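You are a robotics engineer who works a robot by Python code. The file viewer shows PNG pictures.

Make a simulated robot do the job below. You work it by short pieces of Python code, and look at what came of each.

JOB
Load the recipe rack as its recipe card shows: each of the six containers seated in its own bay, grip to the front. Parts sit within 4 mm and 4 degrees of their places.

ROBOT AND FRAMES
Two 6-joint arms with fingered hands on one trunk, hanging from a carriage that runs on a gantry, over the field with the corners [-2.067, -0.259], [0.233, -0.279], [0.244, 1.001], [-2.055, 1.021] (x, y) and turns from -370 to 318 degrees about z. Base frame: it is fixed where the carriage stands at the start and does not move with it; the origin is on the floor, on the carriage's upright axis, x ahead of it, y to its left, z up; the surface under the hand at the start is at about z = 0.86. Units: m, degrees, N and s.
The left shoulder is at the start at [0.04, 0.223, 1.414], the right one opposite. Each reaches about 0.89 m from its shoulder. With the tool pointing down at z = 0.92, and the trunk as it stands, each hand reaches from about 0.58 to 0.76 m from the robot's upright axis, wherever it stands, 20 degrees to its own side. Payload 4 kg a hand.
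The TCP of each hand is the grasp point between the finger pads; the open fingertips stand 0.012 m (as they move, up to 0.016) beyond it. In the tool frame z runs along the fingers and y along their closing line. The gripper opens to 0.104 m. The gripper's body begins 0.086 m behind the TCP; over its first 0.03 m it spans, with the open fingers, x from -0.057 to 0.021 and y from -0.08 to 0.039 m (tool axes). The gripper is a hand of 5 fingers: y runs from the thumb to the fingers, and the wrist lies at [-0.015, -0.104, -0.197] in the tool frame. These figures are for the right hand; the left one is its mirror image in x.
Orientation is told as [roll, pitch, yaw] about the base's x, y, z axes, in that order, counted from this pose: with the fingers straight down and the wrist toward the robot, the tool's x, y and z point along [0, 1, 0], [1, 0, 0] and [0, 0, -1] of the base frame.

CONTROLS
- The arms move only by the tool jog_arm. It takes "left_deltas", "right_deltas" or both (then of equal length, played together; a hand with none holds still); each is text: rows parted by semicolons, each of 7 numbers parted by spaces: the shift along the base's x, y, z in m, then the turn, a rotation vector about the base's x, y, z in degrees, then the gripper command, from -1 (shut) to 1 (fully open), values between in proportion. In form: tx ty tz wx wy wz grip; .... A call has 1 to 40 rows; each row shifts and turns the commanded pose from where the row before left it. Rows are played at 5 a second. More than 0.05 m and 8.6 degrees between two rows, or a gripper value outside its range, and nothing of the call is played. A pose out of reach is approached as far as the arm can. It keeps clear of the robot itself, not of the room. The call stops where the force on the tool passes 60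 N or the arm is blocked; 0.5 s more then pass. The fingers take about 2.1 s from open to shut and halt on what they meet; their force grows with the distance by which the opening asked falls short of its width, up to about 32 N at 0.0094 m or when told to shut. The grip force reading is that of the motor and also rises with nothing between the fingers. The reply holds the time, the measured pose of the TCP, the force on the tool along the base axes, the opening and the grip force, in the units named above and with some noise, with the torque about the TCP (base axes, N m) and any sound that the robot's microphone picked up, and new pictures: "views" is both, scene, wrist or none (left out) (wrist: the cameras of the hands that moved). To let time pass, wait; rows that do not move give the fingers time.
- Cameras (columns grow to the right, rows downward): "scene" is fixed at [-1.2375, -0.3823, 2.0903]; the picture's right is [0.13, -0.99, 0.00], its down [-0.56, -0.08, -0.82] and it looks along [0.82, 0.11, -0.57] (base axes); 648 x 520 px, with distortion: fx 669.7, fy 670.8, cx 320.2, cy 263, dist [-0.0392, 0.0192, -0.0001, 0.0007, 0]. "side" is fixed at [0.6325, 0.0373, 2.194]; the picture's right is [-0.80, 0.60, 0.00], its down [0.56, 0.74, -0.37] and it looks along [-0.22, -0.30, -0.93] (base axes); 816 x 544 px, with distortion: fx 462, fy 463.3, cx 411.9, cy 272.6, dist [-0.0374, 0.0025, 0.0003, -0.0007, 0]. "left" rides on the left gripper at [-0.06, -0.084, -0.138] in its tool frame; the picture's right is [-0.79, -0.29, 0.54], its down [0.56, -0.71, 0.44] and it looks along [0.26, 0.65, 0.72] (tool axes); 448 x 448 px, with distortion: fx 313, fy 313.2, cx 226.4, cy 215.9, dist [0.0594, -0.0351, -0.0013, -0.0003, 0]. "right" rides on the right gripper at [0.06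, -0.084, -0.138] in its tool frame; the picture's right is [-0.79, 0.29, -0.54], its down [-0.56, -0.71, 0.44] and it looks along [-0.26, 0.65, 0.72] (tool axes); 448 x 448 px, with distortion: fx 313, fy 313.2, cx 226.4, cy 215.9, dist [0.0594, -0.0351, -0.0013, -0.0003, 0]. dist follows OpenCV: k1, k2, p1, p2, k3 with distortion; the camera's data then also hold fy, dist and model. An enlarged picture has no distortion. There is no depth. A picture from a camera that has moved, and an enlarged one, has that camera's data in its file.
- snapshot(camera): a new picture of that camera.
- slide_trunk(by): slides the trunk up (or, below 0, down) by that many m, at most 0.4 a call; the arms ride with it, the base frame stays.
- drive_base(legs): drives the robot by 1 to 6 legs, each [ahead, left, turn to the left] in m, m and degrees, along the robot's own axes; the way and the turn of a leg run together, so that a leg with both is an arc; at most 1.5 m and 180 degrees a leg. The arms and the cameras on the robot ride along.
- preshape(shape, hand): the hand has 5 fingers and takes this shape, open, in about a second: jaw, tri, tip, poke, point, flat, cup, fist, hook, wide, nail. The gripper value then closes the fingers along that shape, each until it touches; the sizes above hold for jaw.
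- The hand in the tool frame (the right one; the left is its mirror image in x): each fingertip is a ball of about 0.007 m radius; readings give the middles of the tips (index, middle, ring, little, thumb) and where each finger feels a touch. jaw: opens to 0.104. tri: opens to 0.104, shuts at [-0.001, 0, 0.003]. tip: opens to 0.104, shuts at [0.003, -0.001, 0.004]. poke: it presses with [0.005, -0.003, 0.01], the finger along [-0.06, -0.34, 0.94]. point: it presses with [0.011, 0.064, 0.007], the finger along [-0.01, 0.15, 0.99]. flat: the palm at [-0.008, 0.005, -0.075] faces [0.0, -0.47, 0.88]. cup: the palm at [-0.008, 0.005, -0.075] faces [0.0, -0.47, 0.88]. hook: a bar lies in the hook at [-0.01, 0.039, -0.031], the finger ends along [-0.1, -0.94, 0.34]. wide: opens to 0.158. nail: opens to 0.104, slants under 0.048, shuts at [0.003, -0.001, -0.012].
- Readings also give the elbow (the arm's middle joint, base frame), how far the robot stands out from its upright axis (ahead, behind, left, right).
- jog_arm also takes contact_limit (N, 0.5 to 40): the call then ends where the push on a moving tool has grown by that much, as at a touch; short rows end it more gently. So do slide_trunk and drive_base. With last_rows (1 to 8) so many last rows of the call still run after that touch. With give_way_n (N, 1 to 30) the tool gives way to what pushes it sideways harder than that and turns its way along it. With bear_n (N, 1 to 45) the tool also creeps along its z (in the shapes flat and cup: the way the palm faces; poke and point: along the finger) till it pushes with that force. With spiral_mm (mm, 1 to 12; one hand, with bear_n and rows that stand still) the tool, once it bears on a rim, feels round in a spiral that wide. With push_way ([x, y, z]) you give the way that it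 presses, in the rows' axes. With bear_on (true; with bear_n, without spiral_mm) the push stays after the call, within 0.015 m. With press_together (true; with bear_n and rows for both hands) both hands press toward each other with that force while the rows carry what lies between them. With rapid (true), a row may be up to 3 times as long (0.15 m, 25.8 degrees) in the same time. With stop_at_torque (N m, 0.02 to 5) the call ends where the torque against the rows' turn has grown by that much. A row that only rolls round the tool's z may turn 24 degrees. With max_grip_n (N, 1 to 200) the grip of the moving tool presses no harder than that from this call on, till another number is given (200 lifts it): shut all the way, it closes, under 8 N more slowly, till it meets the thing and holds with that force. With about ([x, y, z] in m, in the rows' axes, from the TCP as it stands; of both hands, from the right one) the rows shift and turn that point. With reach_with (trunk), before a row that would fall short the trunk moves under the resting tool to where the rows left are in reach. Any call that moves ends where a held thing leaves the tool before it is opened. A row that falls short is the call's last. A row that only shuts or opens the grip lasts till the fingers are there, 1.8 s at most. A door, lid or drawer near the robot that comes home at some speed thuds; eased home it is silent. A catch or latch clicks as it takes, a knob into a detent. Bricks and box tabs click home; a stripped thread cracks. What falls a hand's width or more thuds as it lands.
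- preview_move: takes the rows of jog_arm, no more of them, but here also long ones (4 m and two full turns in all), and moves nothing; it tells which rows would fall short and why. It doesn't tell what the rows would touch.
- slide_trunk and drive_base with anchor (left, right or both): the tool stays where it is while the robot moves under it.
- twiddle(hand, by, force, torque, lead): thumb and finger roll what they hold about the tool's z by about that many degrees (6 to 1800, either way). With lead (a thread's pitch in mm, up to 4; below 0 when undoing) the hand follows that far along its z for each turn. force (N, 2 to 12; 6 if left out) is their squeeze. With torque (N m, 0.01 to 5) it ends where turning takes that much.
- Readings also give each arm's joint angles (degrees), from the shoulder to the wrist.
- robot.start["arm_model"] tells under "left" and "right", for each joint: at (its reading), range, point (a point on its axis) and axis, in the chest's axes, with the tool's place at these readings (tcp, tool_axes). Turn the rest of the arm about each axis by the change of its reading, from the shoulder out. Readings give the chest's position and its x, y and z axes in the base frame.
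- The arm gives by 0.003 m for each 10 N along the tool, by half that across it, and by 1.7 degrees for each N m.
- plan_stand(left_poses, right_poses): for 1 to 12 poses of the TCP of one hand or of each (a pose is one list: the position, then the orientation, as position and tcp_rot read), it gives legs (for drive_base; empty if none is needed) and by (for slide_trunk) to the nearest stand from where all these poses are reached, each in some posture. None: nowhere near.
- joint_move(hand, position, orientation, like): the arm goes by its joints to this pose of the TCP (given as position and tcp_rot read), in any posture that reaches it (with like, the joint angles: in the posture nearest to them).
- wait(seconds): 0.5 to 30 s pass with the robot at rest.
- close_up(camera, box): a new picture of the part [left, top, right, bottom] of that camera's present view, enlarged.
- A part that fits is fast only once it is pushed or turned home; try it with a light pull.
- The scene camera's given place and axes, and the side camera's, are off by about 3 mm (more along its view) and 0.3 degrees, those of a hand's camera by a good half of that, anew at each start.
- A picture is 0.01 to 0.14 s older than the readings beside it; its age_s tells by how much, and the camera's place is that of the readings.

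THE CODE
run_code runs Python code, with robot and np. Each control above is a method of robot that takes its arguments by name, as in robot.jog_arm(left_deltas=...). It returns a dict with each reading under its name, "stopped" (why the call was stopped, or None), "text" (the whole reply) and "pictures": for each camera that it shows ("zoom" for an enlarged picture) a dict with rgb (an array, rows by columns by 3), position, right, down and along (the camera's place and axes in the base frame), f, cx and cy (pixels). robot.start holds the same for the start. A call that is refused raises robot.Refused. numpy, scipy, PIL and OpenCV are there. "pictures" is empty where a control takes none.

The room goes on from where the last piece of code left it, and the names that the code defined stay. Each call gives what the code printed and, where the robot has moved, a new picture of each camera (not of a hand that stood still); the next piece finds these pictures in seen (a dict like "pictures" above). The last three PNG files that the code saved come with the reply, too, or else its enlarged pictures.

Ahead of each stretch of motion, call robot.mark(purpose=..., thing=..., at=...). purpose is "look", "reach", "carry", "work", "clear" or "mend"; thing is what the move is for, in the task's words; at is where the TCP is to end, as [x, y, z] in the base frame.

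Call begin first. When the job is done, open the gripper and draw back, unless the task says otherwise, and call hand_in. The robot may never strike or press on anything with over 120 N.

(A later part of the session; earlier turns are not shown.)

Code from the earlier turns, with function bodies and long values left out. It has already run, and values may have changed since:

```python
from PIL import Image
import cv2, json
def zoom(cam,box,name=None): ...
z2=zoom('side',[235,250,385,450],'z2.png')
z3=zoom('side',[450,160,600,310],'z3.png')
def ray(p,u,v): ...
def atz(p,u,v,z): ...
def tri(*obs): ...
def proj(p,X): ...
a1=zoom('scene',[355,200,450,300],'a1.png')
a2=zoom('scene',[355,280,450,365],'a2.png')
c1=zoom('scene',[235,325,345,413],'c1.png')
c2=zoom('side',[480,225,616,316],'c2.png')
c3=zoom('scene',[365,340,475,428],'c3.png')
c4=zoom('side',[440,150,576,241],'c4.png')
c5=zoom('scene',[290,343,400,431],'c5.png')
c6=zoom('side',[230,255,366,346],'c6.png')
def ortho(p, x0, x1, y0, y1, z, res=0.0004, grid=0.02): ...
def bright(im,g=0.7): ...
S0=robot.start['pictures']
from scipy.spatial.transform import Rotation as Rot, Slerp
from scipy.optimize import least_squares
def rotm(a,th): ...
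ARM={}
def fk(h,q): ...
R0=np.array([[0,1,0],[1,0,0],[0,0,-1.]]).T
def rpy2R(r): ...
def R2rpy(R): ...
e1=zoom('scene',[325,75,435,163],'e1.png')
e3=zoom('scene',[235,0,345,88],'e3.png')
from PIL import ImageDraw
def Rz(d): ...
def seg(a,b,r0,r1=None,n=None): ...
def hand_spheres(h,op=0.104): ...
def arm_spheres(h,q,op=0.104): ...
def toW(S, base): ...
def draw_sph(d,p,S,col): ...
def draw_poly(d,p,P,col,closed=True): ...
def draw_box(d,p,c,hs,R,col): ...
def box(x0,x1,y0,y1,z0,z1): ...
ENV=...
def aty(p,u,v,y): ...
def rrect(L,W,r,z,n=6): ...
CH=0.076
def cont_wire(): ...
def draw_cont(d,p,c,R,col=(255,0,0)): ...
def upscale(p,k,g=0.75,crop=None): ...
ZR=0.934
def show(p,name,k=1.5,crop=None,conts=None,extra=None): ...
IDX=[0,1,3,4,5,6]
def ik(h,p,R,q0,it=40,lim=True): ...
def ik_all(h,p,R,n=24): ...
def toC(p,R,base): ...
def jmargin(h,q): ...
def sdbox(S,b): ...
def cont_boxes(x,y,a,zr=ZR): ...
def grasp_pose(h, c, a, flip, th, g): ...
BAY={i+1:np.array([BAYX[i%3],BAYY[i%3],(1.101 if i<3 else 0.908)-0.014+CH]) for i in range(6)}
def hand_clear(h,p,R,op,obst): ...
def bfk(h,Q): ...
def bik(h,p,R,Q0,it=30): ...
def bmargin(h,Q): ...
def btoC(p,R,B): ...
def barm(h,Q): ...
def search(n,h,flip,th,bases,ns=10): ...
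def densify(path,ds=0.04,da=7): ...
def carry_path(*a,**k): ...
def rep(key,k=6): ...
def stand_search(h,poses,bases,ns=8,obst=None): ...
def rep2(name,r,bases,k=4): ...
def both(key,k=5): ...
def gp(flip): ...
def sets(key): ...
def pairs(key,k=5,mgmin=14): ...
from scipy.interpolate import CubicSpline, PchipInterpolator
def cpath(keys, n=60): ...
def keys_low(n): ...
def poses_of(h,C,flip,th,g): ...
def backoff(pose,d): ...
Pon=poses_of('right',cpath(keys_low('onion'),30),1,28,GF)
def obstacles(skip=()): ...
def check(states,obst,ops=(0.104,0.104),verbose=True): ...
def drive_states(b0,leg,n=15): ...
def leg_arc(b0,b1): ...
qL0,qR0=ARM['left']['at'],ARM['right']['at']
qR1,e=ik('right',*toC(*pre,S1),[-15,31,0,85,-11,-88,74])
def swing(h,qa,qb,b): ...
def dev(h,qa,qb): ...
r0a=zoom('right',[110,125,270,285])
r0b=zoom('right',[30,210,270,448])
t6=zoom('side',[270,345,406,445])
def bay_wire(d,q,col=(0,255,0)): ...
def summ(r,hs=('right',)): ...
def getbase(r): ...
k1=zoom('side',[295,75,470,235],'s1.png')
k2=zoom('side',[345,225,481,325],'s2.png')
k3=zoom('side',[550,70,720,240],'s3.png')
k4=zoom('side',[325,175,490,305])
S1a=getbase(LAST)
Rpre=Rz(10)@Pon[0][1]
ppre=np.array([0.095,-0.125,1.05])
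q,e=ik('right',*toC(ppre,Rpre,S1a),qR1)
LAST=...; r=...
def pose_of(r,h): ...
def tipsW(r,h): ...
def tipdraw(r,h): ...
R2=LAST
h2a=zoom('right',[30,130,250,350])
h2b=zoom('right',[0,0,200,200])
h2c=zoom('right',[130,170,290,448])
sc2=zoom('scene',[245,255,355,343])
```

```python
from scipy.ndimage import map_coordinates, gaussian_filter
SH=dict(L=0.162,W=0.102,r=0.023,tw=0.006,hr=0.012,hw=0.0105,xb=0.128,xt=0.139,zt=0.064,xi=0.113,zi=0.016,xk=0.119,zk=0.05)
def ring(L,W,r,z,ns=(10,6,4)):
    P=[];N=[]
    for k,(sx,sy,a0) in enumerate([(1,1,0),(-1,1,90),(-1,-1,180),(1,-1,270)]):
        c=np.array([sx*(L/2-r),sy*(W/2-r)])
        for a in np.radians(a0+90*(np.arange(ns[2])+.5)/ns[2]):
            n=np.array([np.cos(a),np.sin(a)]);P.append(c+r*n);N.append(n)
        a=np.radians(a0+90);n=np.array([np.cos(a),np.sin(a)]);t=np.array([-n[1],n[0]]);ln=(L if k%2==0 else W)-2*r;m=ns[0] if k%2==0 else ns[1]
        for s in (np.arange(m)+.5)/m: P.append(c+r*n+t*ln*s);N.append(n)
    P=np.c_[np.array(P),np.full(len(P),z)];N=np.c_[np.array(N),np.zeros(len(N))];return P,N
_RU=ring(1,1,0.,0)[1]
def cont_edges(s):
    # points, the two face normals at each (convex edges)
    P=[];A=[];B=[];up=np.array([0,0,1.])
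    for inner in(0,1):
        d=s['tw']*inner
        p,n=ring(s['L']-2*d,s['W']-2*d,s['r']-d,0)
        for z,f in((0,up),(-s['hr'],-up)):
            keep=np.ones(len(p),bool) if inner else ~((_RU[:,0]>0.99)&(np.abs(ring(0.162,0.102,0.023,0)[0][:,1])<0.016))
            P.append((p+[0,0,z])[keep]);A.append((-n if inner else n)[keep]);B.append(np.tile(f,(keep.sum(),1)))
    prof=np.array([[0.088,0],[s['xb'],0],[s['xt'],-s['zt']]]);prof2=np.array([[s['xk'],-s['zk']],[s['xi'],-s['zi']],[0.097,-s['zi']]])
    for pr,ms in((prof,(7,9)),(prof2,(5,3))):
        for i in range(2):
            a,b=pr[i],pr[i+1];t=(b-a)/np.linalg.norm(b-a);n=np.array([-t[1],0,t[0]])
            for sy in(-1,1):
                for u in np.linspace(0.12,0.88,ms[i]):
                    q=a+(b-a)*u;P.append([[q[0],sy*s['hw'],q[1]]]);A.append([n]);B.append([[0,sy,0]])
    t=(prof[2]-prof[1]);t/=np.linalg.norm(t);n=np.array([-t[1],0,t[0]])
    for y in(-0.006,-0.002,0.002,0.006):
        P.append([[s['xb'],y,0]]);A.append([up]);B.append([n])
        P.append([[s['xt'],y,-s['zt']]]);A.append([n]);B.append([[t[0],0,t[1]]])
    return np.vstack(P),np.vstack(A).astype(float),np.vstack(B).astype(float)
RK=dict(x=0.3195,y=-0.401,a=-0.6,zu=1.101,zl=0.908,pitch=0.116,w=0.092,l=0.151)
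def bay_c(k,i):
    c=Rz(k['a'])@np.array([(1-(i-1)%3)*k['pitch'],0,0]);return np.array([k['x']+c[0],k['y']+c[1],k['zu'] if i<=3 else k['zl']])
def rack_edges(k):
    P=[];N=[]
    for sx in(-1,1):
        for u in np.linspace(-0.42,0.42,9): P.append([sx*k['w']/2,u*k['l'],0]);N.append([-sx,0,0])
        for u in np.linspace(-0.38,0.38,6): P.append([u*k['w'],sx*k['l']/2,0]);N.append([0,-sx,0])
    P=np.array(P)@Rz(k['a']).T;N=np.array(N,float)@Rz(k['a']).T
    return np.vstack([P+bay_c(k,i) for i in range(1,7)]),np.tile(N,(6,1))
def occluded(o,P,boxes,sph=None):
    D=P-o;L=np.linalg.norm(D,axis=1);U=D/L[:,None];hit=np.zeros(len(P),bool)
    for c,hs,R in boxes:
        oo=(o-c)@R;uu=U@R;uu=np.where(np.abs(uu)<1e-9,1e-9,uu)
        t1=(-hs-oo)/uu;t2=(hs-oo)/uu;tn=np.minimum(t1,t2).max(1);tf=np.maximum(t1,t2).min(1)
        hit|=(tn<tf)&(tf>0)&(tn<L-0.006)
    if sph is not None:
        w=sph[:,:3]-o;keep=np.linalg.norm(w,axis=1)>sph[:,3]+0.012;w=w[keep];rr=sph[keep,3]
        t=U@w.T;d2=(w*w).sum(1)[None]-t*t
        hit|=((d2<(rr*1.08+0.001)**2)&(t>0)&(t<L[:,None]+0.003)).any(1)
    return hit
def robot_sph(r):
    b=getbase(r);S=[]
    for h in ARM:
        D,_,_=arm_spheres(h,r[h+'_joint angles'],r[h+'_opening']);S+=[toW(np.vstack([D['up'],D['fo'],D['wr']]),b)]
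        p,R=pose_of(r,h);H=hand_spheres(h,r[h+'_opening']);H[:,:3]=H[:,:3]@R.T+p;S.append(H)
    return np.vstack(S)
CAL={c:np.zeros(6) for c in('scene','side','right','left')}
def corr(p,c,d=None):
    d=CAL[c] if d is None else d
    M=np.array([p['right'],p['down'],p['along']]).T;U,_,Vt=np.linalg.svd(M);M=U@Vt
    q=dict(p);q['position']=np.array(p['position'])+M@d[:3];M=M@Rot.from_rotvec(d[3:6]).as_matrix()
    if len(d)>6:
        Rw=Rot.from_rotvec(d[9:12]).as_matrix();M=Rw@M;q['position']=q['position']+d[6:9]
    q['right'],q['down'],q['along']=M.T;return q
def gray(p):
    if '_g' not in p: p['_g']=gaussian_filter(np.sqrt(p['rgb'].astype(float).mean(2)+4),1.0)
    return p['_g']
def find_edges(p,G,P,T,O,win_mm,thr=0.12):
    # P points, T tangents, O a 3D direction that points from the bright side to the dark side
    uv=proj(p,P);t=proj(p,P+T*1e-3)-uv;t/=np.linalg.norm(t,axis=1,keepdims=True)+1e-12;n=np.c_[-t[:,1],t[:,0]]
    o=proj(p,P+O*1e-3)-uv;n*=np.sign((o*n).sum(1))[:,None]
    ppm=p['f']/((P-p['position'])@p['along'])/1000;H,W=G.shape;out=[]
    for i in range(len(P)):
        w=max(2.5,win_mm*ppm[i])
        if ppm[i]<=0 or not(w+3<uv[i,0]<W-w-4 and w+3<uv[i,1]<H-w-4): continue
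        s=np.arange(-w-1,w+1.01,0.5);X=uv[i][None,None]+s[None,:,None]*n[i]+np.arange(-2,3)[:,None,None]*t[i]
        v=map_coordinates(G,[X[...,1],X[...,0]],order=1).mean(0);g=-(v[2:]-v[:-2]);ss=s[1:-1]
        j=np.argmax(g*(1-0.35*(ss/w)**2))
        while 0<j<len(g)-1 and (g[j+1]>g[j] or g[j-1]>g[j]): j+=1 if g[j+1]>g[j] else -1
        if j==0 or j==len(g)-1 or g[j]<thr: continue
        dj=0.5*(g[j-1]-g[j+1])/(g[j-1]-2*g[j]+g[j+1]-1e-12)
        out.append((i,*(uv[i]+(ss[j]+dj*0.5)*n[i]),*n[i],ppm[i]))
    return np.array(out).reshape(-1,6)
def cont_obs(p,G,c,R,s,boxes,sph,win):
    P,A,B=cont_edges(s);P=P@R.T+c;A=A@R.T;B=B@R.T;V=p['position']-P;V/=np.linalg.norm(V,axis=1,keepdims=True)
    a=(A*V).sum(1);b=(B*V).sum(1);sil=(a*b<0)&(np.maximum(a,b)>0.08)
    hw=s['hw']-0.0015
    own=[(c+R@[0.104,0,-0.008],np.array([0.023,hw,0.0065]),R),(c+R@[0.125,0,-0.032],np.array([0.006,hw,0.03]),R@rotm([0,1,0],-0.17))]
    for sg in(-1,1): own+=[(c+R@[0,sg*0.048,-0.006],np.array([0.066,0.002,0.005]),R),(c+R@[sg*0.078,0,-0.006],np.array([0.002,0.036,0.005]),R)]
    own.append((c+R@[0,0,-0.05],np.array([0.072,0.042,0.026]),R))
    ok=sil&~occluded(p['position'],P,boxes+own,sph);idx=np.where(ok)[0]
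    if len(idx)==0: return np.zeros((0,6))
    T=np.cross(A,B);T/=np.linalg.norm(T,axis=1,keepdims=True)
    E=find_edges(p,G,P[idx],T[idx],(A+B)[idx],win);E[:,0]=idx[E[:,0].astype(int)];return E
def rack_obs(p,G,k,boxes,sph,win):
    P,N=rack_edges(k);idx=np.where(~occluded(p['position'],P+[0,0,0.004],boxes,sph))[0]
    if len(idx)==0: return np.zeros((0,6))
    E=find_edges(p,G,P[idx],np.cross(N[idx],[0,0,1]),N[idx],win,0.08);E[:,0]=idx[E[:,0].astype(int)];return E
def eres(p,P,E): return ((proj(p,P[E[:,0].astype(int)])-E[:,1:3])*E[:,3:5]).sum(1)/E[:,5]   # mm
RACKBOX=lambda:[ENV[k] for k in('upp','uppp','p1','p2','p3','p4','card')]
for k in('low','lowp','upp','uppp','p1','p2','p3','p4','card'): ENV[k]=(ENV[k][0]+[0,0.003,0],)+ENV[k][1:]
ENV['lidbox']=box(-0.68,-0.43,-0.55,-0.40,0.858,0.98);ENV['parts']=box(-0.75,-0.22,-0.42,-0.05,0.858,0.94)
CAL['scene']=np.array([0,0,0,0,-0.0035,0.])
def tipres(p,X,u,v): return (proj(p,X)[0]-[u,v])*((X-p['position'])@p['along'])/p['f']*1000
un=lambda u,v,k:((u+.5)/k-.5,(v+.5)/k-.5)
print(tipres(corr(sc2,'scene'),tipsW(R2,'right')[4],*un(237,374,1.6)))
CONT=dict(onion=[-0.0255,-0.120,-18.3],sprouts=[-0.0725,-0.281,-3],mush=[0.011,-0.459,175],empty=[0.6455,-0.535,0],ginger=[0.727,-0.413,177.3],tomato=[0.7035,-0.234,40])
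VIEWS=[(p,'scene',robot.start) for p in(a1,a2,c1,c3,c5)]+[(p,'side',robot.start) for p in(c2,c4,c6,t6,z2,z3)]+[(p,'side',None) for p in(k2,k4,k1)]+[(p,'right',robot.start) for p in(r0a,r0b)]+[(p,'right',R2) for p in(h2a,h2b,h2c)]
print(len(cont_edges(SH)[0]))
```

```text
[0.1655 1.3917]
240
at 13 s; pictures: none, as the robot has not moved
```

```python
TIPOBS=[(sc2,'scene',tipsW(R2,'right')[4],*un(237,374,1.6)),(sc2,'scene',tipsW(R2,'right')[1],*un(662,450,1.6)),(sc2,'scene',tipsW(R2,'right')[0],*un(641,466,1.6)),
        (e1,'scene',tipsW(robot.start,'right')[4],247,457),(e1,'scene',tipsW(robot.start,'right')[1],293,341),(e1,'scene',tipsW(robot.start,'right')[2],344,336),(e1,'scene',tipsW(robot.start,'right')[3],403,300),
        (e3,'scene',tipsW(robot.start,'left')[4],326,417),(e3,'scene',tipsW(robot.start,'left')[0],386,342),(e3,'scene',tipsW(robot.start,'left')[3],254,295),
        (h2c,'right',tipsW(R2,'right')[0],*un(520,94,2)),(h2c,'right',tipsW(R2,'right')[1],*un(603,153,2))]
for p,c,X,u,v in TIPOBS: print(c,tipres(corr(p,c),X,u,v))
CN=list(CONT);SK=list(SH);KK=list(RK);SH0=dict(SH)
POSEERR={}
def pack(): return np.r_[np.concatenate([CAL[c] for c in CAL]),np.concatenate([CONT[n][:3] for n in CN]),ZR,[SH[k] for k in SK],[RK[k] for k in KK],np.zeros(12)]
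def unpack(x):
    cal={c:x[6*i:6*i+6] for i,c in enumerate(CAL)};j=24
    co={n:x[j+3*i:j+3*i+3] for i,n in enumerate(CN)};j+=18;zr=x[j];j+=1
    s=dict(zip(SK,x[j:j+len(SK)]));j+=len(SK);k=dict(zip(KK,x[j:j+len(KK)]));j+=len(KK)
    return cal,co,zr,s,k,x[j:].reshape(2,6)
def vcam(p,c,r,cal,pe):
    if c=='right': return corr(p,c,np.r_[cal[c],pe[0 if r is robot.start else 1]])
    return corr(p,c,cal[c])
SPH={id(robot.start):robot_sph(robot.start),id(R2):robot_sph(R2),id(None):None}
x=pack()
for win in (4,2.5,1.5,1.2):
    cal,co,zr,s,k,pe=unpack(x);OBS=[]
    for p,c,r in VIEWS:
        G=gray(p);q=vcam(p,c,r,cal,pe);sph=SPH[id(r)]
        for n in CN:
            others=[b for m in CN if m!=n for b in cont_boxes(*co[m],zr)]
            E=cont_obs(q,G,np.r_[co[n][:2],zr],Rz(co[n][2]),s,RACKBOX()+others,sph,win)
            if len(E)>8: OBS.append((p,c,r,n,E))
        E=rack_obs(q,G,k,RACKBOX()+[b for m in CN for b in cont_boxes(*co[m],zr)],sph,win)
        if len(E)>8: OBS.append((p,c,r,'rack',E))
    def F(x,split=False):
        cal,co,zr,s,k,pe=unpack(x);P0=cont_edges(s)[0];PR=rack_edges(k)[0];out=[]
        for p,c,r,n,E in OBS:
            P=PR if n=='rack' else P0@Rz(co[n][2]).T+np.r_[co[n][:2],zr]
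            out.append(eres(vcam(p,c,r,cal,pe),P,E)/0.5)
        if split: return out
        out=[np.sign(o)*np.sqrt(2*np.log1p(o*o/2))*0.6 for o in out]
        for p,c,X,u,v in TIPOBS: out.append(tipres(corr(p,c,cal[c]),X,u,v)/(1.0 if c=='scene' else 0.6))
        for c in cal: out.append(cal[c]/(np.array([.003,.003,.005,.005,.005,.005])*(1 if c in('scene','side') else 0.6)))
        out.append((pe/np.array([.0007]*3+[.002]*3)).ravel());out.append(np.array([s[k_]-SH0[k_] for k_ in SK])/0.004)
        return np.concatenate(out)
    xs=np.r_[np.full(24,1e-3),np.tile([1e-3,1e-3,.5],6),1e-3,np.full(len(SK),1e-3),[1e-3,1e-3,.5]+[1e-3]*5,np.full(12,1e-3)]
    sol=least_squares(F,x,x_scale=xs,max_nfev=12);x=sol.x;print(win,sol.cost,sum(len(o[4]) for o in OBS))
cal,co,zr,s,k,pe=unpack(x)
print(cal,co,zr,{a:round(b,4) for a,b in s.items()},{a:round(b,4) for a,b in k.items()},pe,sep='\n')
print([(o[1],o[3],len(e),round(float(np.median(np.abs(e)))*0.5,2)) for o,e in zip(OBS,F(x,True))])
```

```text
scene [0.1655 1.3917]
scene [-4.9849  3.905 ]
scene [ 5.7142 -4.6086]
scene [-0.7421  2.3276]
scene [-0.4416  2.0604]
scene [-0.532   0.5854]
scene [-0.9905  2.7178]
scene [0.8894 3.7623]
scene [2.1373 4.5731]
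scene [1.2378 3.8369]
right [0.2062 0.1521]
right [-0.0062  0.368 ]
4 439.46523244091856 2837
2.5 250.5601956769042 2865
1.5 213.1741503280321 2854
1.2 205.63003354420857 2844
{'scene': array([-0.0045, -0.0025,  0.006 , -0.002 , -0.0006, -0.0003]), 'side': array([ 0.0014,  0.0006, -0.0011, -0.0011,  0.0011, -0.0023]), 'right': array([-0.0003, -0.    ,  0.0006, -0.0011,  0.0017, -0.0016]), 'left': array([ 0., -0., -0., -0., -0.,  0.])}
{'onion': array([ -0.0262,  -0.1189, -17.947 ]), 'sprouts': array([-0.0745, -0.2788, -2.9265]), 'mush': array([  0.0101,  -0.4582, 174.5917]), 'empty': array([ 0.6443, -0.5329, -0.6173]), 'ginger': array([  0.7261,  -0.4099, 176.9528]), 'tomato': array([ 0.7013, -0.2326, 40.4708])}
0.9340624334909104
{'L': np.float64(0.1618), 'W': np.float64(0.103), 'r': np.float64(0.0241), 'tw': np.float64(0.0062), 'hr': np.float64(0.0134), 'hw': np.float64(0.0108), 'xb': np.float64(0.1277), 'xt': np.float64(0.1386), 'zt': np.float64(0.064), 'xi': np.float64(0.1135), 'zi': np.float64(0.011), 'xk': np.float64(0.119), 'zk': np.float64(0.05)}
{'x': np.float64(0.3175), 'y': np.float64(-0.3997), 'a': np.float64(-0.5899), 'zu': np.float64(1.101), 'zl': np.float64(0.9092), 'pitch': np.float64(0.1168), 'w': np.float64(0.092), 'l': np.float64(0.1511)}
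[[-0.0001  0.0001 -0.0004 -0.      0.0008  0.    ]
 [ 0.0002 -0.0002  0.0003 -0.0004  0.001   0.0005]]
[('scene', 'empty', 22, 0.08), ('scene', 'tomato', 32, 0.3), ('scene', 'rack', 81, 0.19), ('scene', 'sprouts', 15, 0.11), ('scene', 'mush', 35, 0.1), ('scene', 'rack', 31, 0.09), ('scene', 'onion', 110, 0.14), ('scene', 'sprouts', 42, 0.14), ('scene', 'mush', 90, 0.11), ('scene', 'onion', 36, 0.19), ('scene', 'sprouts', 96, 0.1), ('side', 'onion', 114, 0.08), ('side', 'sprouts', 59, 0.06), ('side', 'sprouts', 87, 0.27), ('side', 'mush', 63, 0.2), ('side', 'rack', 12, 0.31), ('side', 'empty', 51, 0.26), ('side', 'ginger', 80, 0.22), ('side', 'ginger', 28, 0.13), ('side', 'tomato', 82, 0.08), ('side', 'empty', 57, 0.22), ('side', 'ginger', 113, 0.21), ('side', 'tomato', 87, 0.26), ('side', 'rack', 40, 0.17), ('side', 'onion', 117, 0.09), ('side', 'sprouts', 104, 0.12), ('side', 'mush', 64, 0.16), ('side', 'rack', 50, 0.05), ('side', 'rack', 87, 0.17), ('side', 'sprouts', 19, 0.06), ('side', 'mush', 41, 0.13), ('side', 'empty', 12, 0.07), ('side', 'rack', 115, 0.08), ('side', 'mush', 51, 0.21), ('side', 'rack', 42, 0.15), ('right', 'empty', 42, 0.1), ('right', 'ginger', 63, 0.21), ('right', 'tomato', 104, 0.17), ('right', 'rack', 21, 0.06), ('right', 'empty', 41, 0.17), ('right', 'ginger', 30, 0.51), ('right', 'rack', 78, 0.06), ('right', 'onion', 66, 0.08), ('right', 'sprouts', 60, 0.11), ('right', 'mush', 10, 0.31), ('right', 'sprouts', 21, 0.09), ('right', 'rack', 13, 0.16), ('right', 'onion', 75, 0.09), ('right', 'sprouts', 55, 0.18)]
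at 13 s; pictures: none, as the robot has not moved
```

```python
TIPOBS[1]=(sc2,'scene',tipsW(R2,'right')[0],*un(662,450,1.6));TIPOBS[2]=(sc2,'scene',tipsW(R2,'right')[1],*un(641,466,1.6))
sol=least_squares(F,x,x_scale=xs,max_nfev=15);x=sol.x;cal,co,zr,s,k,pe=unpack(x)
for p,c,X,u,v in TIPOBS: print(c,tipres(corr(p,c,cal[c]),X,u,v))
CAL.update({c:cal[c].copy() for c in cal});CONT={n:list(co[n]) for n in CN};ZR=float(zr);SH={a:float(b) for a,b in s.items()};RK={a:float(b) for a,b in k.items()}
print(CAL,CONT,ZR,RK,sep='\n')
# grip's near side face, rectified in the container frame
def side_view(p,c,R,y,name,x0=0.06,x1=0.16,z0=-0.085,z1=0.02,res=0.000125):
    xs_=np.arange(x0,x1,res);zs=np.arange(z1,z0,-res);Xg,Zg=np.meshgrid(xs_,zs)
    uv=proj(p,np.stack([Xg.ravel(),np.full(Xg.size,y),Zg.ravel()],1)@R.T+c).astype(np.float32)
    im=np.ascontiguousarray(bright(cv2.remap(p['rgb'],uv[:,0].reshape(Xg.shape),uv[:,1].reshape(Xg.shape),cv2.INTER_CUBIC),0.9))
    for xx in np.arange(x0,x1,0.01):
        u=int(round((xx-x0)/res));cv2.putText(im,'%.0f'%(xx*1000),(u-10,12),0,0.4,(255,255,0),1)
        for zz in np.arange(z1,z0,-0.01):
            v=int(round((z1-zz)/res));cv2.circle(im,(u,v),2,(255,0,0),-1)
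            if xx==x0:cv2.putText(im,'%.0f'%(zz*1000),(4,v+4),0,0.4,(255,255,0),1)
    Image.fromarray(im).save(name)
o=CONT['onion'];side_view(corr(h2a,'right'),np.r_[o[:2],ZR],Rz(o[2]),0.0105,'s1.png')
o=CONT['sprouts'];side_view(corr(h2a,'right'),np.r_[o[:2],ZR],Rz(o[2]),0.0105,'s2.png')
show(corr(h2b,'right'),'s3.png',2)
```

```text
scene [-0.7094  0.6186]
scene [-0.3889 -0.9347]
scene [ 0.2388 -0.9646]
scene [-0.1481  0.6896]
scene [-0.0161  0.0419]
scene [-0.0193 -1.416 ]
scene [-0.3423  0.7095]
scene [-0.0337  0.3691]
scene [1.0759 0.8337]
scene [-0.0539 -0.066 ]
right [ 0.149  -0.0779]
right [-0.0507  0.1929]
{'scene': array([-0.0044, -0.0025,  0.0059, -0.0021, -0.0007, -0.0003]), 'side': array([ 0.0014,  0.0006, -0.0011, -0.0011,  0.001 , -0.0024]), 'right': array([-0.0003, -0.    ,  0.0006, -0.0011,  0.0017, -0.0017]), 'left': array([-0., -0.,  0.,  0., -0.,  0.])}
{'onion': [np.float64(-0.026233692439435942), np.float64(-0.11893636070009851), np.float64(-17.943227495914318)], 'sprouts': [np.float64(-0.07450905724851652), np.float64(-0.2788416198926752), np.float64(-2.9222471140368684)], 'mush': [np.float64(0.010071635498642085), np.float64(-0.45820672661015527), np.float64(174.59572395433437)], 'empty': [np.float64(0.6443007724045745), np.float64(-0.5328330592932395), np.float64(-0.6128970388310199)], 'ginger': [np.float64(0.72608060035679), np.float64(-0.40983948386916313), np.float64(176.95687520757198)], 'tomato': [np.float64(0.7012717839311368), np.float64(-0.2325502478914829), np.float64(40.474644517277255)]}
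0.9340318121710289
{'x': 0.3175238811220303, 'y': -0.39968839534842, 'a': -0.5856999231730808, 'zu': 1.1009951873339765, 'zl': 0.9091657781962332, 'pitch': 0.11676150738466115, 'w': 0.0919766130203032, 'l': 0.15108178360193988}
at 13 s; pictures: s1.png, s2.png, s3.png
```

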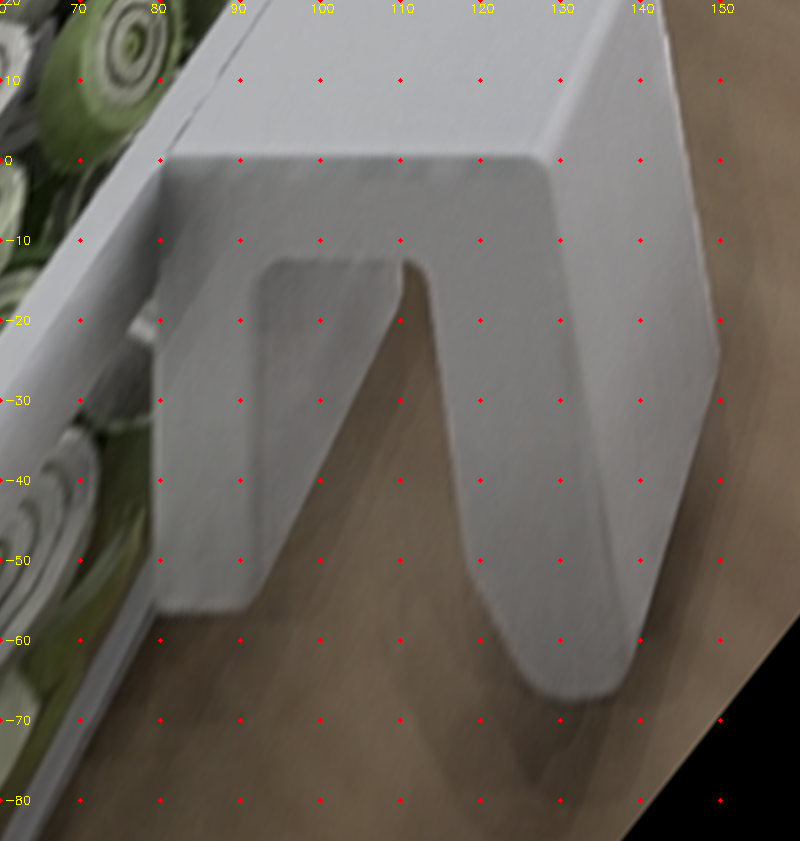

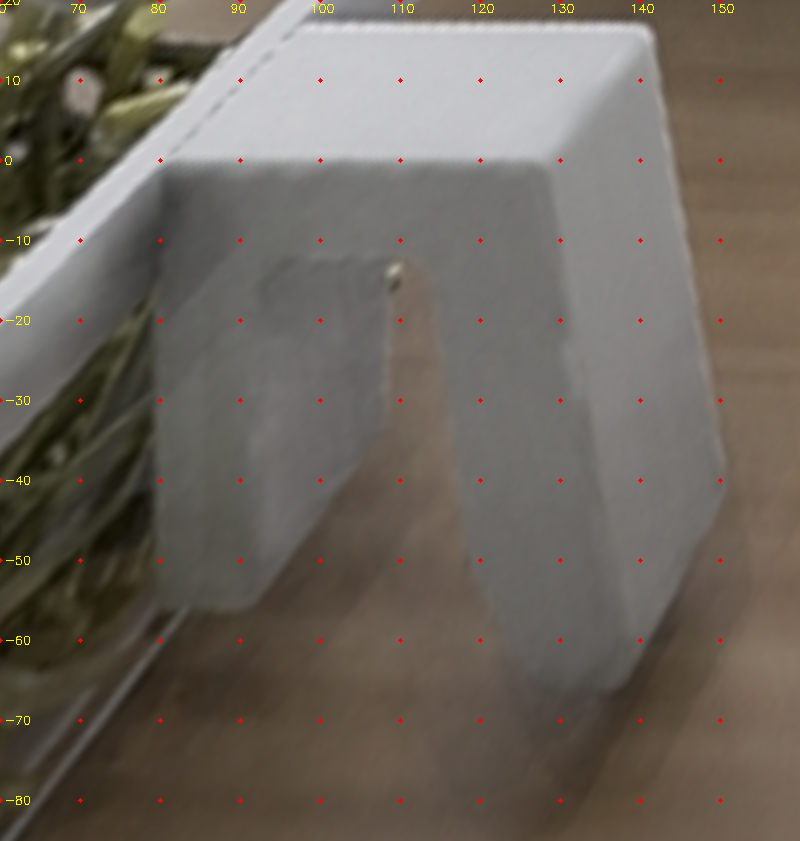

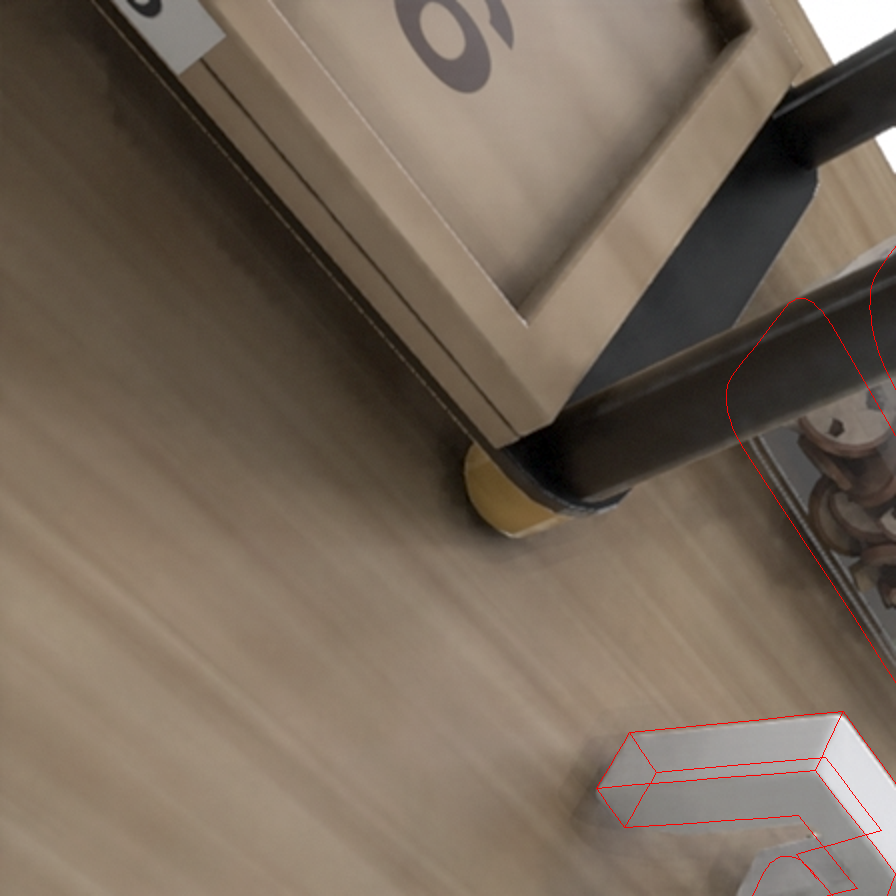

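```python
SH.update(zi=0.0125,xi=0.1132)
HP=np.array([[0.081,0],[0.128,0],[0.1386,-0.064],[0.126,-0.0665],[0.119,-0.051],[0.1132,-0.0125],[0.092,-0.0125],[0.092,-0.056],[0.079,-0.056]])
DEPTH=0.013
def set_bays():
    for i in range(1,7): BAY[i]=bay_c(RK,i)+[0,0,CH-DEPTH]
set_bays();AG=90+RK['a']
GF=(0.1174,-0.006)
def gv(op): return float(np.clip(2*op/0.104-1,-1,1))
def spline_poses(keys,n=200):
    P=np.array([k[0] for k in keys]);Rs=[k[1] for k in keys]
    # orientation as yaw/tilt angles unwrapped, so that upright stays upright
    E=np.unwrap(np.array([Rot.from_matrix(R@R0.T).as_euler('xyz') for R in Rs]),axis=0)
    d=np.r_[0,np.cumsum(np.sqrt((np.diff(P,axis=0)**2).sum(1)+((np.diff(E,axis=0)*0.2)**2).sum(1))+1e-7)]
    f=PchipInterpolator(d,np.c_[P,E],axis=0);V=f(np.linspace(0,d[-1],n))
    return [(v[:3],Rot.from_euler('xyz',v[3:]).as_matrix()@R0) for v in V]
def timed(poses,v=0.2,w=35,nmin=3,ramp=0.6,slow_end=1.0):
    P=np.array([p for p,_ in poses]);RR=Rot.from_matrix(np.array([R for _,R in poses]))
    dt=np.maximum(np.linalg.norm(np.diff(P,axis=0),axis=1)/v,np.degrees((RR[1:]*RR[:-1].inv()).magnitude())/w)+1e-9
    s=np.r_[0,np.cumsum(dt)];T=s[-1];ra=min(ramp,T);rb=min(ramp*slow_end,T)
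    n=max(nmin,int(np.ceil((T+ra/2+rb/2)/0.2)));tt=np.linspace(0,n*0.2,400)
    vel=np.minimum(1,np.minimum(tt/ra,(tt[-1]-tt)/rb));u=np.r_[0,np.cumsum((vel[1:]+vel[:-1]))];u*=T/u[-1]
    si=np.clip(np.interp(np.arange(n+1)*0.2,tt,u),0,T);sl=Slerp(s,RR)(si).as_matrix()
    return [(np.array([np.interp(a,s,P[:,k]) for k in range(3)]),R) for a,R in zip(si,sl)]
def rows_of(tp,grip):
    n=len(tp)-1;g=np.full(n,grip) if np.isscalar(grip) else np.array(grip);out=[]
    for i in range(n):
        d=tp[i+1][0]-tp[i][0];w=np.degrees(Rot.from_matrix(tp[i+1][1]@tp[i][1].T).as_rotvec())
        assert np.linalg.norm(d)<0.05 and np.linalg.norm(w)<8.6,(d,w)
        out.append('%.5f %.5f %.5f %.3f %.3f %.3f %.3f'%(*d,*w,g[i]))
    return out
def track(h,tp,r,base=None,q0=None):
    b=getbase(r) if base is None else base;q=np.array(r[h+'_joint angles']) if q0 is None else q0;Q=[];em=0
    for p,R in tp:
        q,e=ik(h,*toC(p,R,b),q);Q.append(q);em=max(em,e)
    return np.array(Q),em
def vet(h,tp,r,op,skip=(),held=None,base=None,q0=None,qo=None):
    b=getbase(r) if base is None else base
    Q,em=track(h,tp,r,b,q0);o='left' if h=='right' else 'right';qo=np.array(r[o+'_joint angles']) if qo is None else qo
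    st=[(b,q,qo) if h=='left' else (b,qo,q) for q in Q]
    best=check(st,obstacles(skip),(op,op),False)
    print('rows',len(tp)-1,'ikerr %.4f'%em,'maxstep %.0f'%np.abs(np.diff(Q,axis=0)).max(),'qend',np.round(Q[-1][IDX]),{k:v for k,v in best.items() if k.startswith(h) or k=='arm-arm'})
    if held is not None:
        pts=np.vstack([rrect(0.162,0.103,0.024,0),rrect(0.144,0.084,0.016,-CH),ring(0.162,0.103,0.024,-0.012)[0],ring(0.144,0.084,0.016,-CH)[0],[[0.139,0,-0.066],[0.128,0,0]]]);bb={}
        for i,(p,R) in enumerate(tp):
            X=np.c_[(pts@held[1].T+held[0])@R.T+p,np.zeros(len(pts))]
            for k_,bx in obstacles(skip).items():
                v=sdbox(X,bx).min()
                if v<0.03 and(k_ not in bb or v<bb[k_][0]): bb[k_]=(round(float(v),3),i)
        print('  load',bb)
    return Q
def jog(h,rows,**kw):
    global LAST
    for i in range(0,len(rows),40):
        r=robot.jog_arm(**{h+'_deltas':'; '.join(rows[i:i+40])},**kw);LAST=r
        if r['stopped']: break
    summ(r,(h,));
    if 'sound' in r['text']: print([l for l in r['text'].split('\n') if 'sound' in l])
    return r
def cpose(n): v=CONT[n];return np.array([v[0],v[1],v[3] if len(v)>3 else ZR]),Rz(v[2])
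G=grasp_pose('right',*cpose('onion'),1,28,GF)
tp=timed(spline_poses([pose_of(LAST,'right'),backoff(G,0.035),G]),v=0.12,slow_end=1.6)
vet('right',tp,LAST,0.05,skip=('onion',))
r=jog('right',rows_of(tp,gv(0.048)))
print(G[0],R2rpy(G[1]),r['right_fingertips'])
def look_tips(r,h,n,name):
    p=corr(zoom(h,[110,150,330,370] if h=='right' else [118,150,338,370]),h);show(p,name,2,conts={n:CONT[n][:3]},extra=lambda d,q:draw_sph(d,q,np.c_[tipsW(r,h),np.full(5,0.007)],(0,255,255)));return p
look_tips(r,'right','onion','s1.png');
```

```text
rows 10 ikerr 0.0000 maxstep 7 qend [-11.  26.  68. -17. -75.  77.] {'right hand': (0.056, 'table', 10), 'right arm': (0.149, 'table', 10), 'right trunk': (0.181, '', 10), 'right jm': (23.709, '', 0), 'arm-arm': (0.35, '', 10)}
t 15.5 stopped None base [0.2002, 0.4701, -30.0] chest [0.2025, 0.4712, 1.5607]
right p [0.0841, -0.1548, 0.9282] rot [-28.2, -0.3, -107.9] F [0.1, 0.1, 0.2] T [0.01, -0.01, 0.04] open 0.0458 grip 0.1 q [-11.1, 25.7, 0.0, 67.8, -17.3, -74.5, 76.7]
[ 0.0855 -0.1551  0.928 ] [ -28.        0.     -107.9432] [[0.0085, 0.0305, 0.0041], [-0.0101, 0.0315, 0.0041], [-0.0255, -0.0072, -0.0552], [-0.0417, -0.0108, -0.062], [-0.0005, -0.0316, 0.0034]]
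at 16 s; pictures: scene, right, side, s1.png
```

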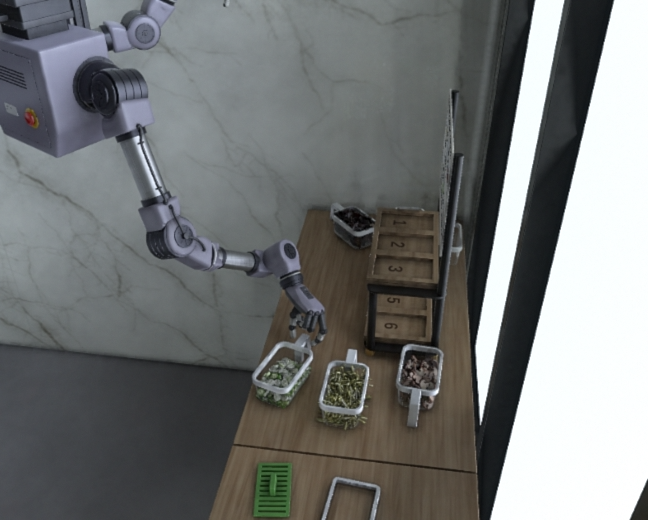

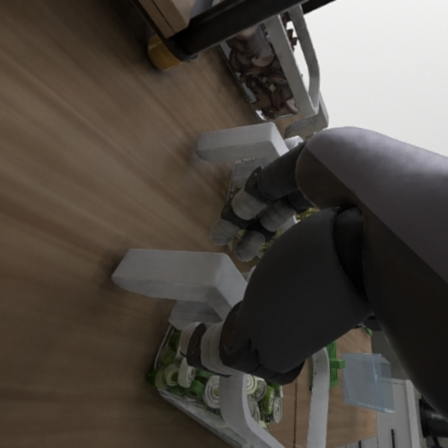

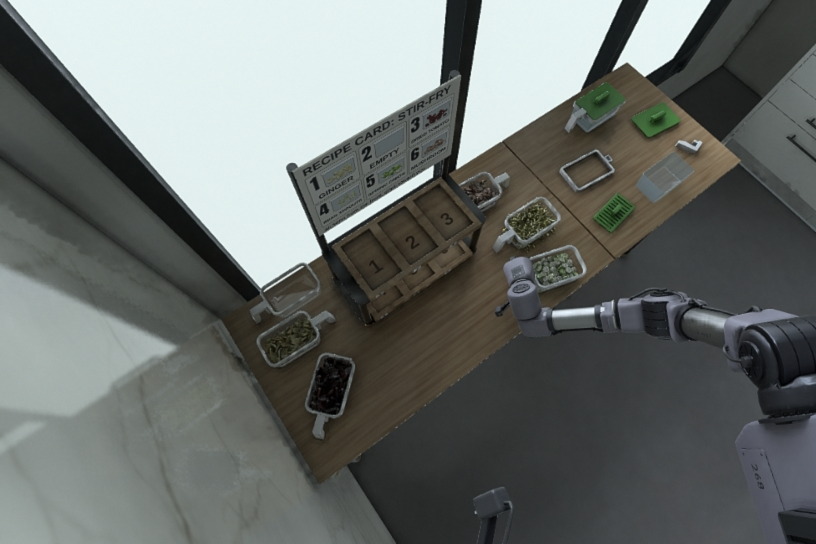

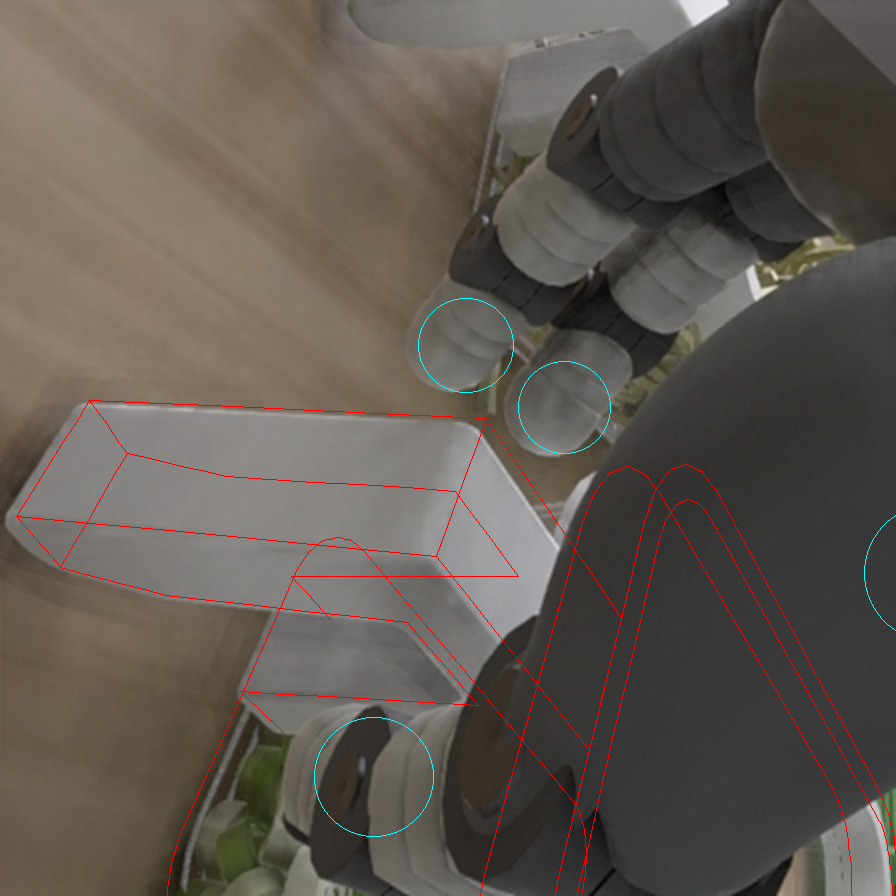

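```python
r=jog('right',['0 0 0 0 0 0 -1']*2)
print(r['right_fingertips'],[l for l in r['text'].split('\n') if 'touch' in l])
Gact=pose_of(r,'right')
robot.mark(purpose='carry',thing='spring onion container to bay 5',at=[float(v) for v in grasp_pose('right',BAY[5],AG,1,28,GF)[0]])
r=jog('right',['0 0 %.4f 0 0 0 -1'%d for d in(0.003,0.007,0.009,0.008,0.003)])
print(r['text'])
```

```text
t 17.4 stopped None base [0.2002, 0.4702, -30.0] chest [0.2026, 0.4712, 1.5606]
right p [0.0843, -0.1549, 0.9282] rot [-28.1, -0.4, -107.8] F [1.6, -0.1, 0.5] T [-0.05, 0.01, 0.03] open 0.0138 grip 32.0 q [-11.2, 25.7, 0.0, 67.8, -17.4, -74.4, 76.8]
[[0.0062, 0.0141, 0.0036], [-0.0101, 0.0142, 0.0041], [-0.0264, -0.0069, -0.059], [-0.0418, -0.0093, -0.0662], [0.0002, -0.0161, 0.0025]] ['right_touch: [[0.0067, 0.009, 0.004], [-0.0096, 0.0109, 0.0039], -, -, [0.0004, -0.0128, 0.0013]]']
t 19.2 stopped stopped in row 5 (right hand): the held thing left the tool; the commanded pose is now the measured one base [0.2002, 0.4702, -30.0] chest [0.2025, 0.4712, 1.5607]
right p [0.0841, -0.1565, 0.958] rot [-28.3, 0.1, -107.9] F [-0.6, -0.6, 0.4] T [-0.04, -0.01, -0.01] open 0.0 grip 10.8 q [-14.2, 28.5, 0.0, 75.9, -13.7, -79.8, 75.4]
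t: 19.2
left_position: [0.715, 0.1191, 1.6255]
left_tcp_rot: [0.3, -0.3, -29.8]
left_contact_force: [-0.8, -0.2, -0.9]
left_wrist_torque: [0.01, 0.0, 0.03]
left_opening: 0.1037
left_grip_force: 0.0
left_shape: jaw
left_fingertips: [[-0.0113, 0.0588, 0.0036], [0.0101, 0.058, 0.0038], [0.0309, 0.0583, 0.0002], [0.0551, 0.0554, -0.0186], [-0.0001, -0.0592, 0.002]]
left_joint angles: [87.4, -22.6, 0.0, 63.4, 163.8, 114.9, -169.2]
left_elbow: [0.556, 0.3708, 1.5808]
right_position: [0.0841, -0.1565, 0.958]
right_tcp_rot: [-28.3, 0.1, -107.9]
right_contact_force: [-0.6, -0.6, 0.4]
right_wrist_torque: [-0.04, -0.01, -0.01]
right_opening: 0.0
right_grip_force: 10.8
right_shape: tri
right_fingertips: [[0.0055, 0.0069, 0.0034], [-0.0097, 0.005, 0.004], [-0.0258, -0.0077, -0.0562], [-0.042, -0.01, -0.0619], [-0.0006, -0.007, 0.0031]]
right_joint angles: [-14.2, 28.5, 0.0, 75.9, -13.7, -79.8, 75.4]
right_elbow: [0.0018, 0.1387, 1.2596]
right joints allow a turn about the tool's z of: [70.0, -140.0]
trunk travel left (down, up): [-0.734, 0.066]
robot x, y, heading: [0.2002, 0.4702, -30.0]
stands out: [0.696, 0.094, 0.296, 0.648]
chest position: [0.2025, 0.4712, 1.5607]
chest axes: [[0.8648, -0.5021, 0.0], [0.5021, 0.8648, 0.0], [0.0, 0.0, 1.0]]
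stopped in row 5 (right hand): the held thing left the tool; the commanded pose is now the measured one
at 19 s; pictures: scene, right, side
```

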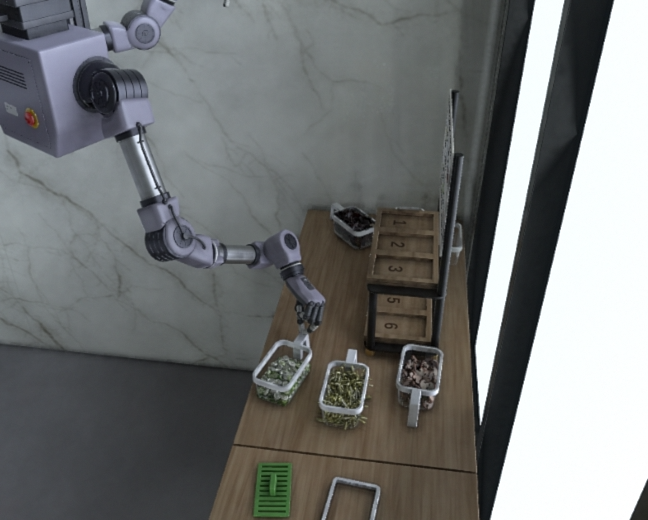

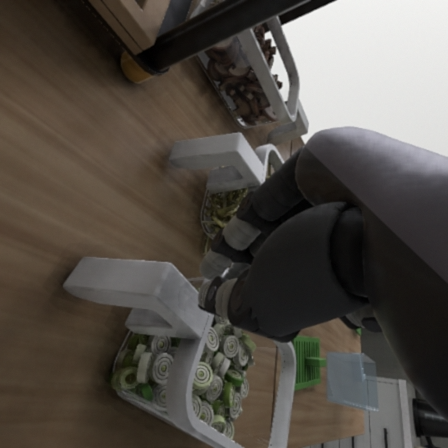

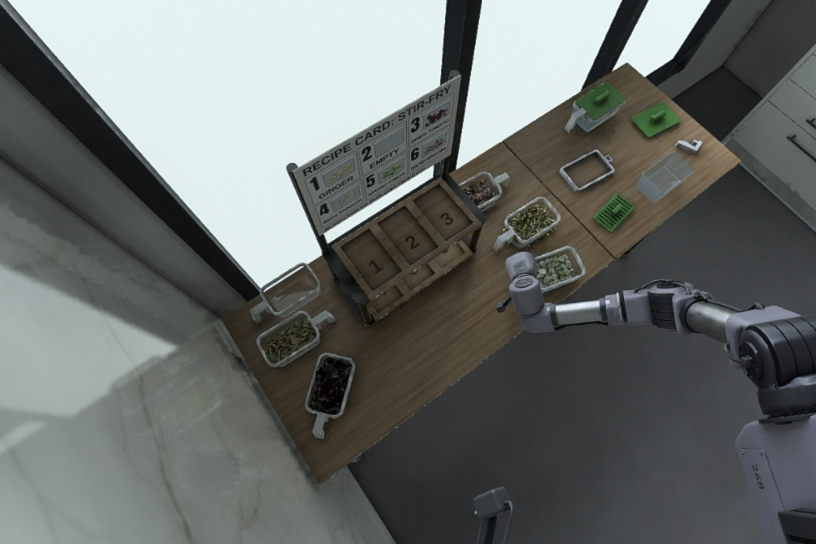

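```python
def zoom_at(cam,X,half,ref=None):
    p=(ref or S0[cam]);u,v=proj(p,X)[0];H,W=p['rgb'].shape[:2];hw=half;hh=half*H/W
    u=np.clip(u,hw,W-hw);v=np.clip(v,hh,H-hh)
    return corr(zoom(cam,[int(u-hw),int(v-hh),int(u+hw),int(v+hh)]),cam)
def fit_cont(views,c,R,r,name,free=6,wins=(5,3,1.5,1.2),verbose=True):
    sph=robot_sph(r);boxes=RACKBOX()+[b for m,v in CONT.items() if m!=name for b in cont_boxes(*v[:3],zr=v[3] if len(v)>3 else ZR)]
    P0=cont_edges(SH)[0];c=np.array(c,float)
    for win in wins:
        O=[(q,cont_obs(q,gray(q),c,R,SH,boxes,sph,win)) for q in views];O=[(q,E) for q,E in O if len(E)>3]
        def mk(x):
            if free==3: return c+[x[0],x[1],0],Rot.from_rotvec([0,0,x[2]]).as_matrix()@R
            return c+x[:3],Rot.from_rotvec(x[3:]).as_matrix()@R
        def f(x):
            cc,RR=mk(x);return np.concatenate([eres(q,P0@RR.T+cc,E) for q,E in O]+[x/0.05])
        sol=least_squares(f,np.zeros(free),loss='cauchy',f_scale=0.5 if win<3 else 1.2,x_scale=1e-3);c,R=mk(sol.x)
    e=Rot.from_matrix(R).as_euler('xyz',degrees=True)
    if verbose: print(name,'c',c,'roll,pitch(+=nose up),heading',np.round(e,2),'n',[len(E) for _,E in O],'med',[round(float(np.median(np.abs(eres(q,P0@R.T+c,E)))),2) for q,E in O])
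    return c,R
def measure(name,c,R,r,hand=None,free=6,save=True,wins=(6,3,1.5,1.2)):
    V=[zoom_at('side',c+R@[0.02,0,-0.02],68),zoom_at('scene',c+R@[0.02,0,-0.02],58)]
    if hand: V.append(corr(zoom(hand,[0,0,448,448]),hand))
    c,R=fit_cont(V,c,R,r,name,free,wins)
    if save:
        ims=[]
        for q in V:
            qq,I=upscale(q,540/q['rgb'].shape[0]);d=ImageDraw.Draw(I);draw_cont(d,qq,c,R);bay_wire(d,qq);ims.append(np.array(I))
        Image.fromarray(np.hstack(ims)).save('m.png')
    return c,R,V
def bay_wire(d,q,col=(0,255,0)):
    for i in range(1,7): draw_poly(d,q,np.array([[1,1,0],[-1,1,0],[-1,-1,0],[1,-1,0]])*[RK['w']/2,RK['l']/2,0]@Rz(RK['a']).T+bay_c(RK,i),col)
c,R,V=measure('onion',*cpose('onion'),LAST,'right',wins=(9,6,3,1.5,1.2))
print(CONT['onion'])
p=zoom_at('scene',pose_of(LAST,'right')[0]+[0,0,0.03],40);Image.fromarray(bright(p['rgb'])).resize((972,780),Image.BICUBIC).save('s1.png')
```

```text
onion c [-0.0198 -0.1172  0.9337] roll,pitch(+=nose up),heading [ -0.16   0.05 -16.05] n [57, 105, 55] med [0.26, 0.16, 0.29]
[np.float64(-0.026233692439435942), np.float64(-0.11893636070009851), np.float64(-17.943227495914318)]
at 19 s; pictures: s1.png
```

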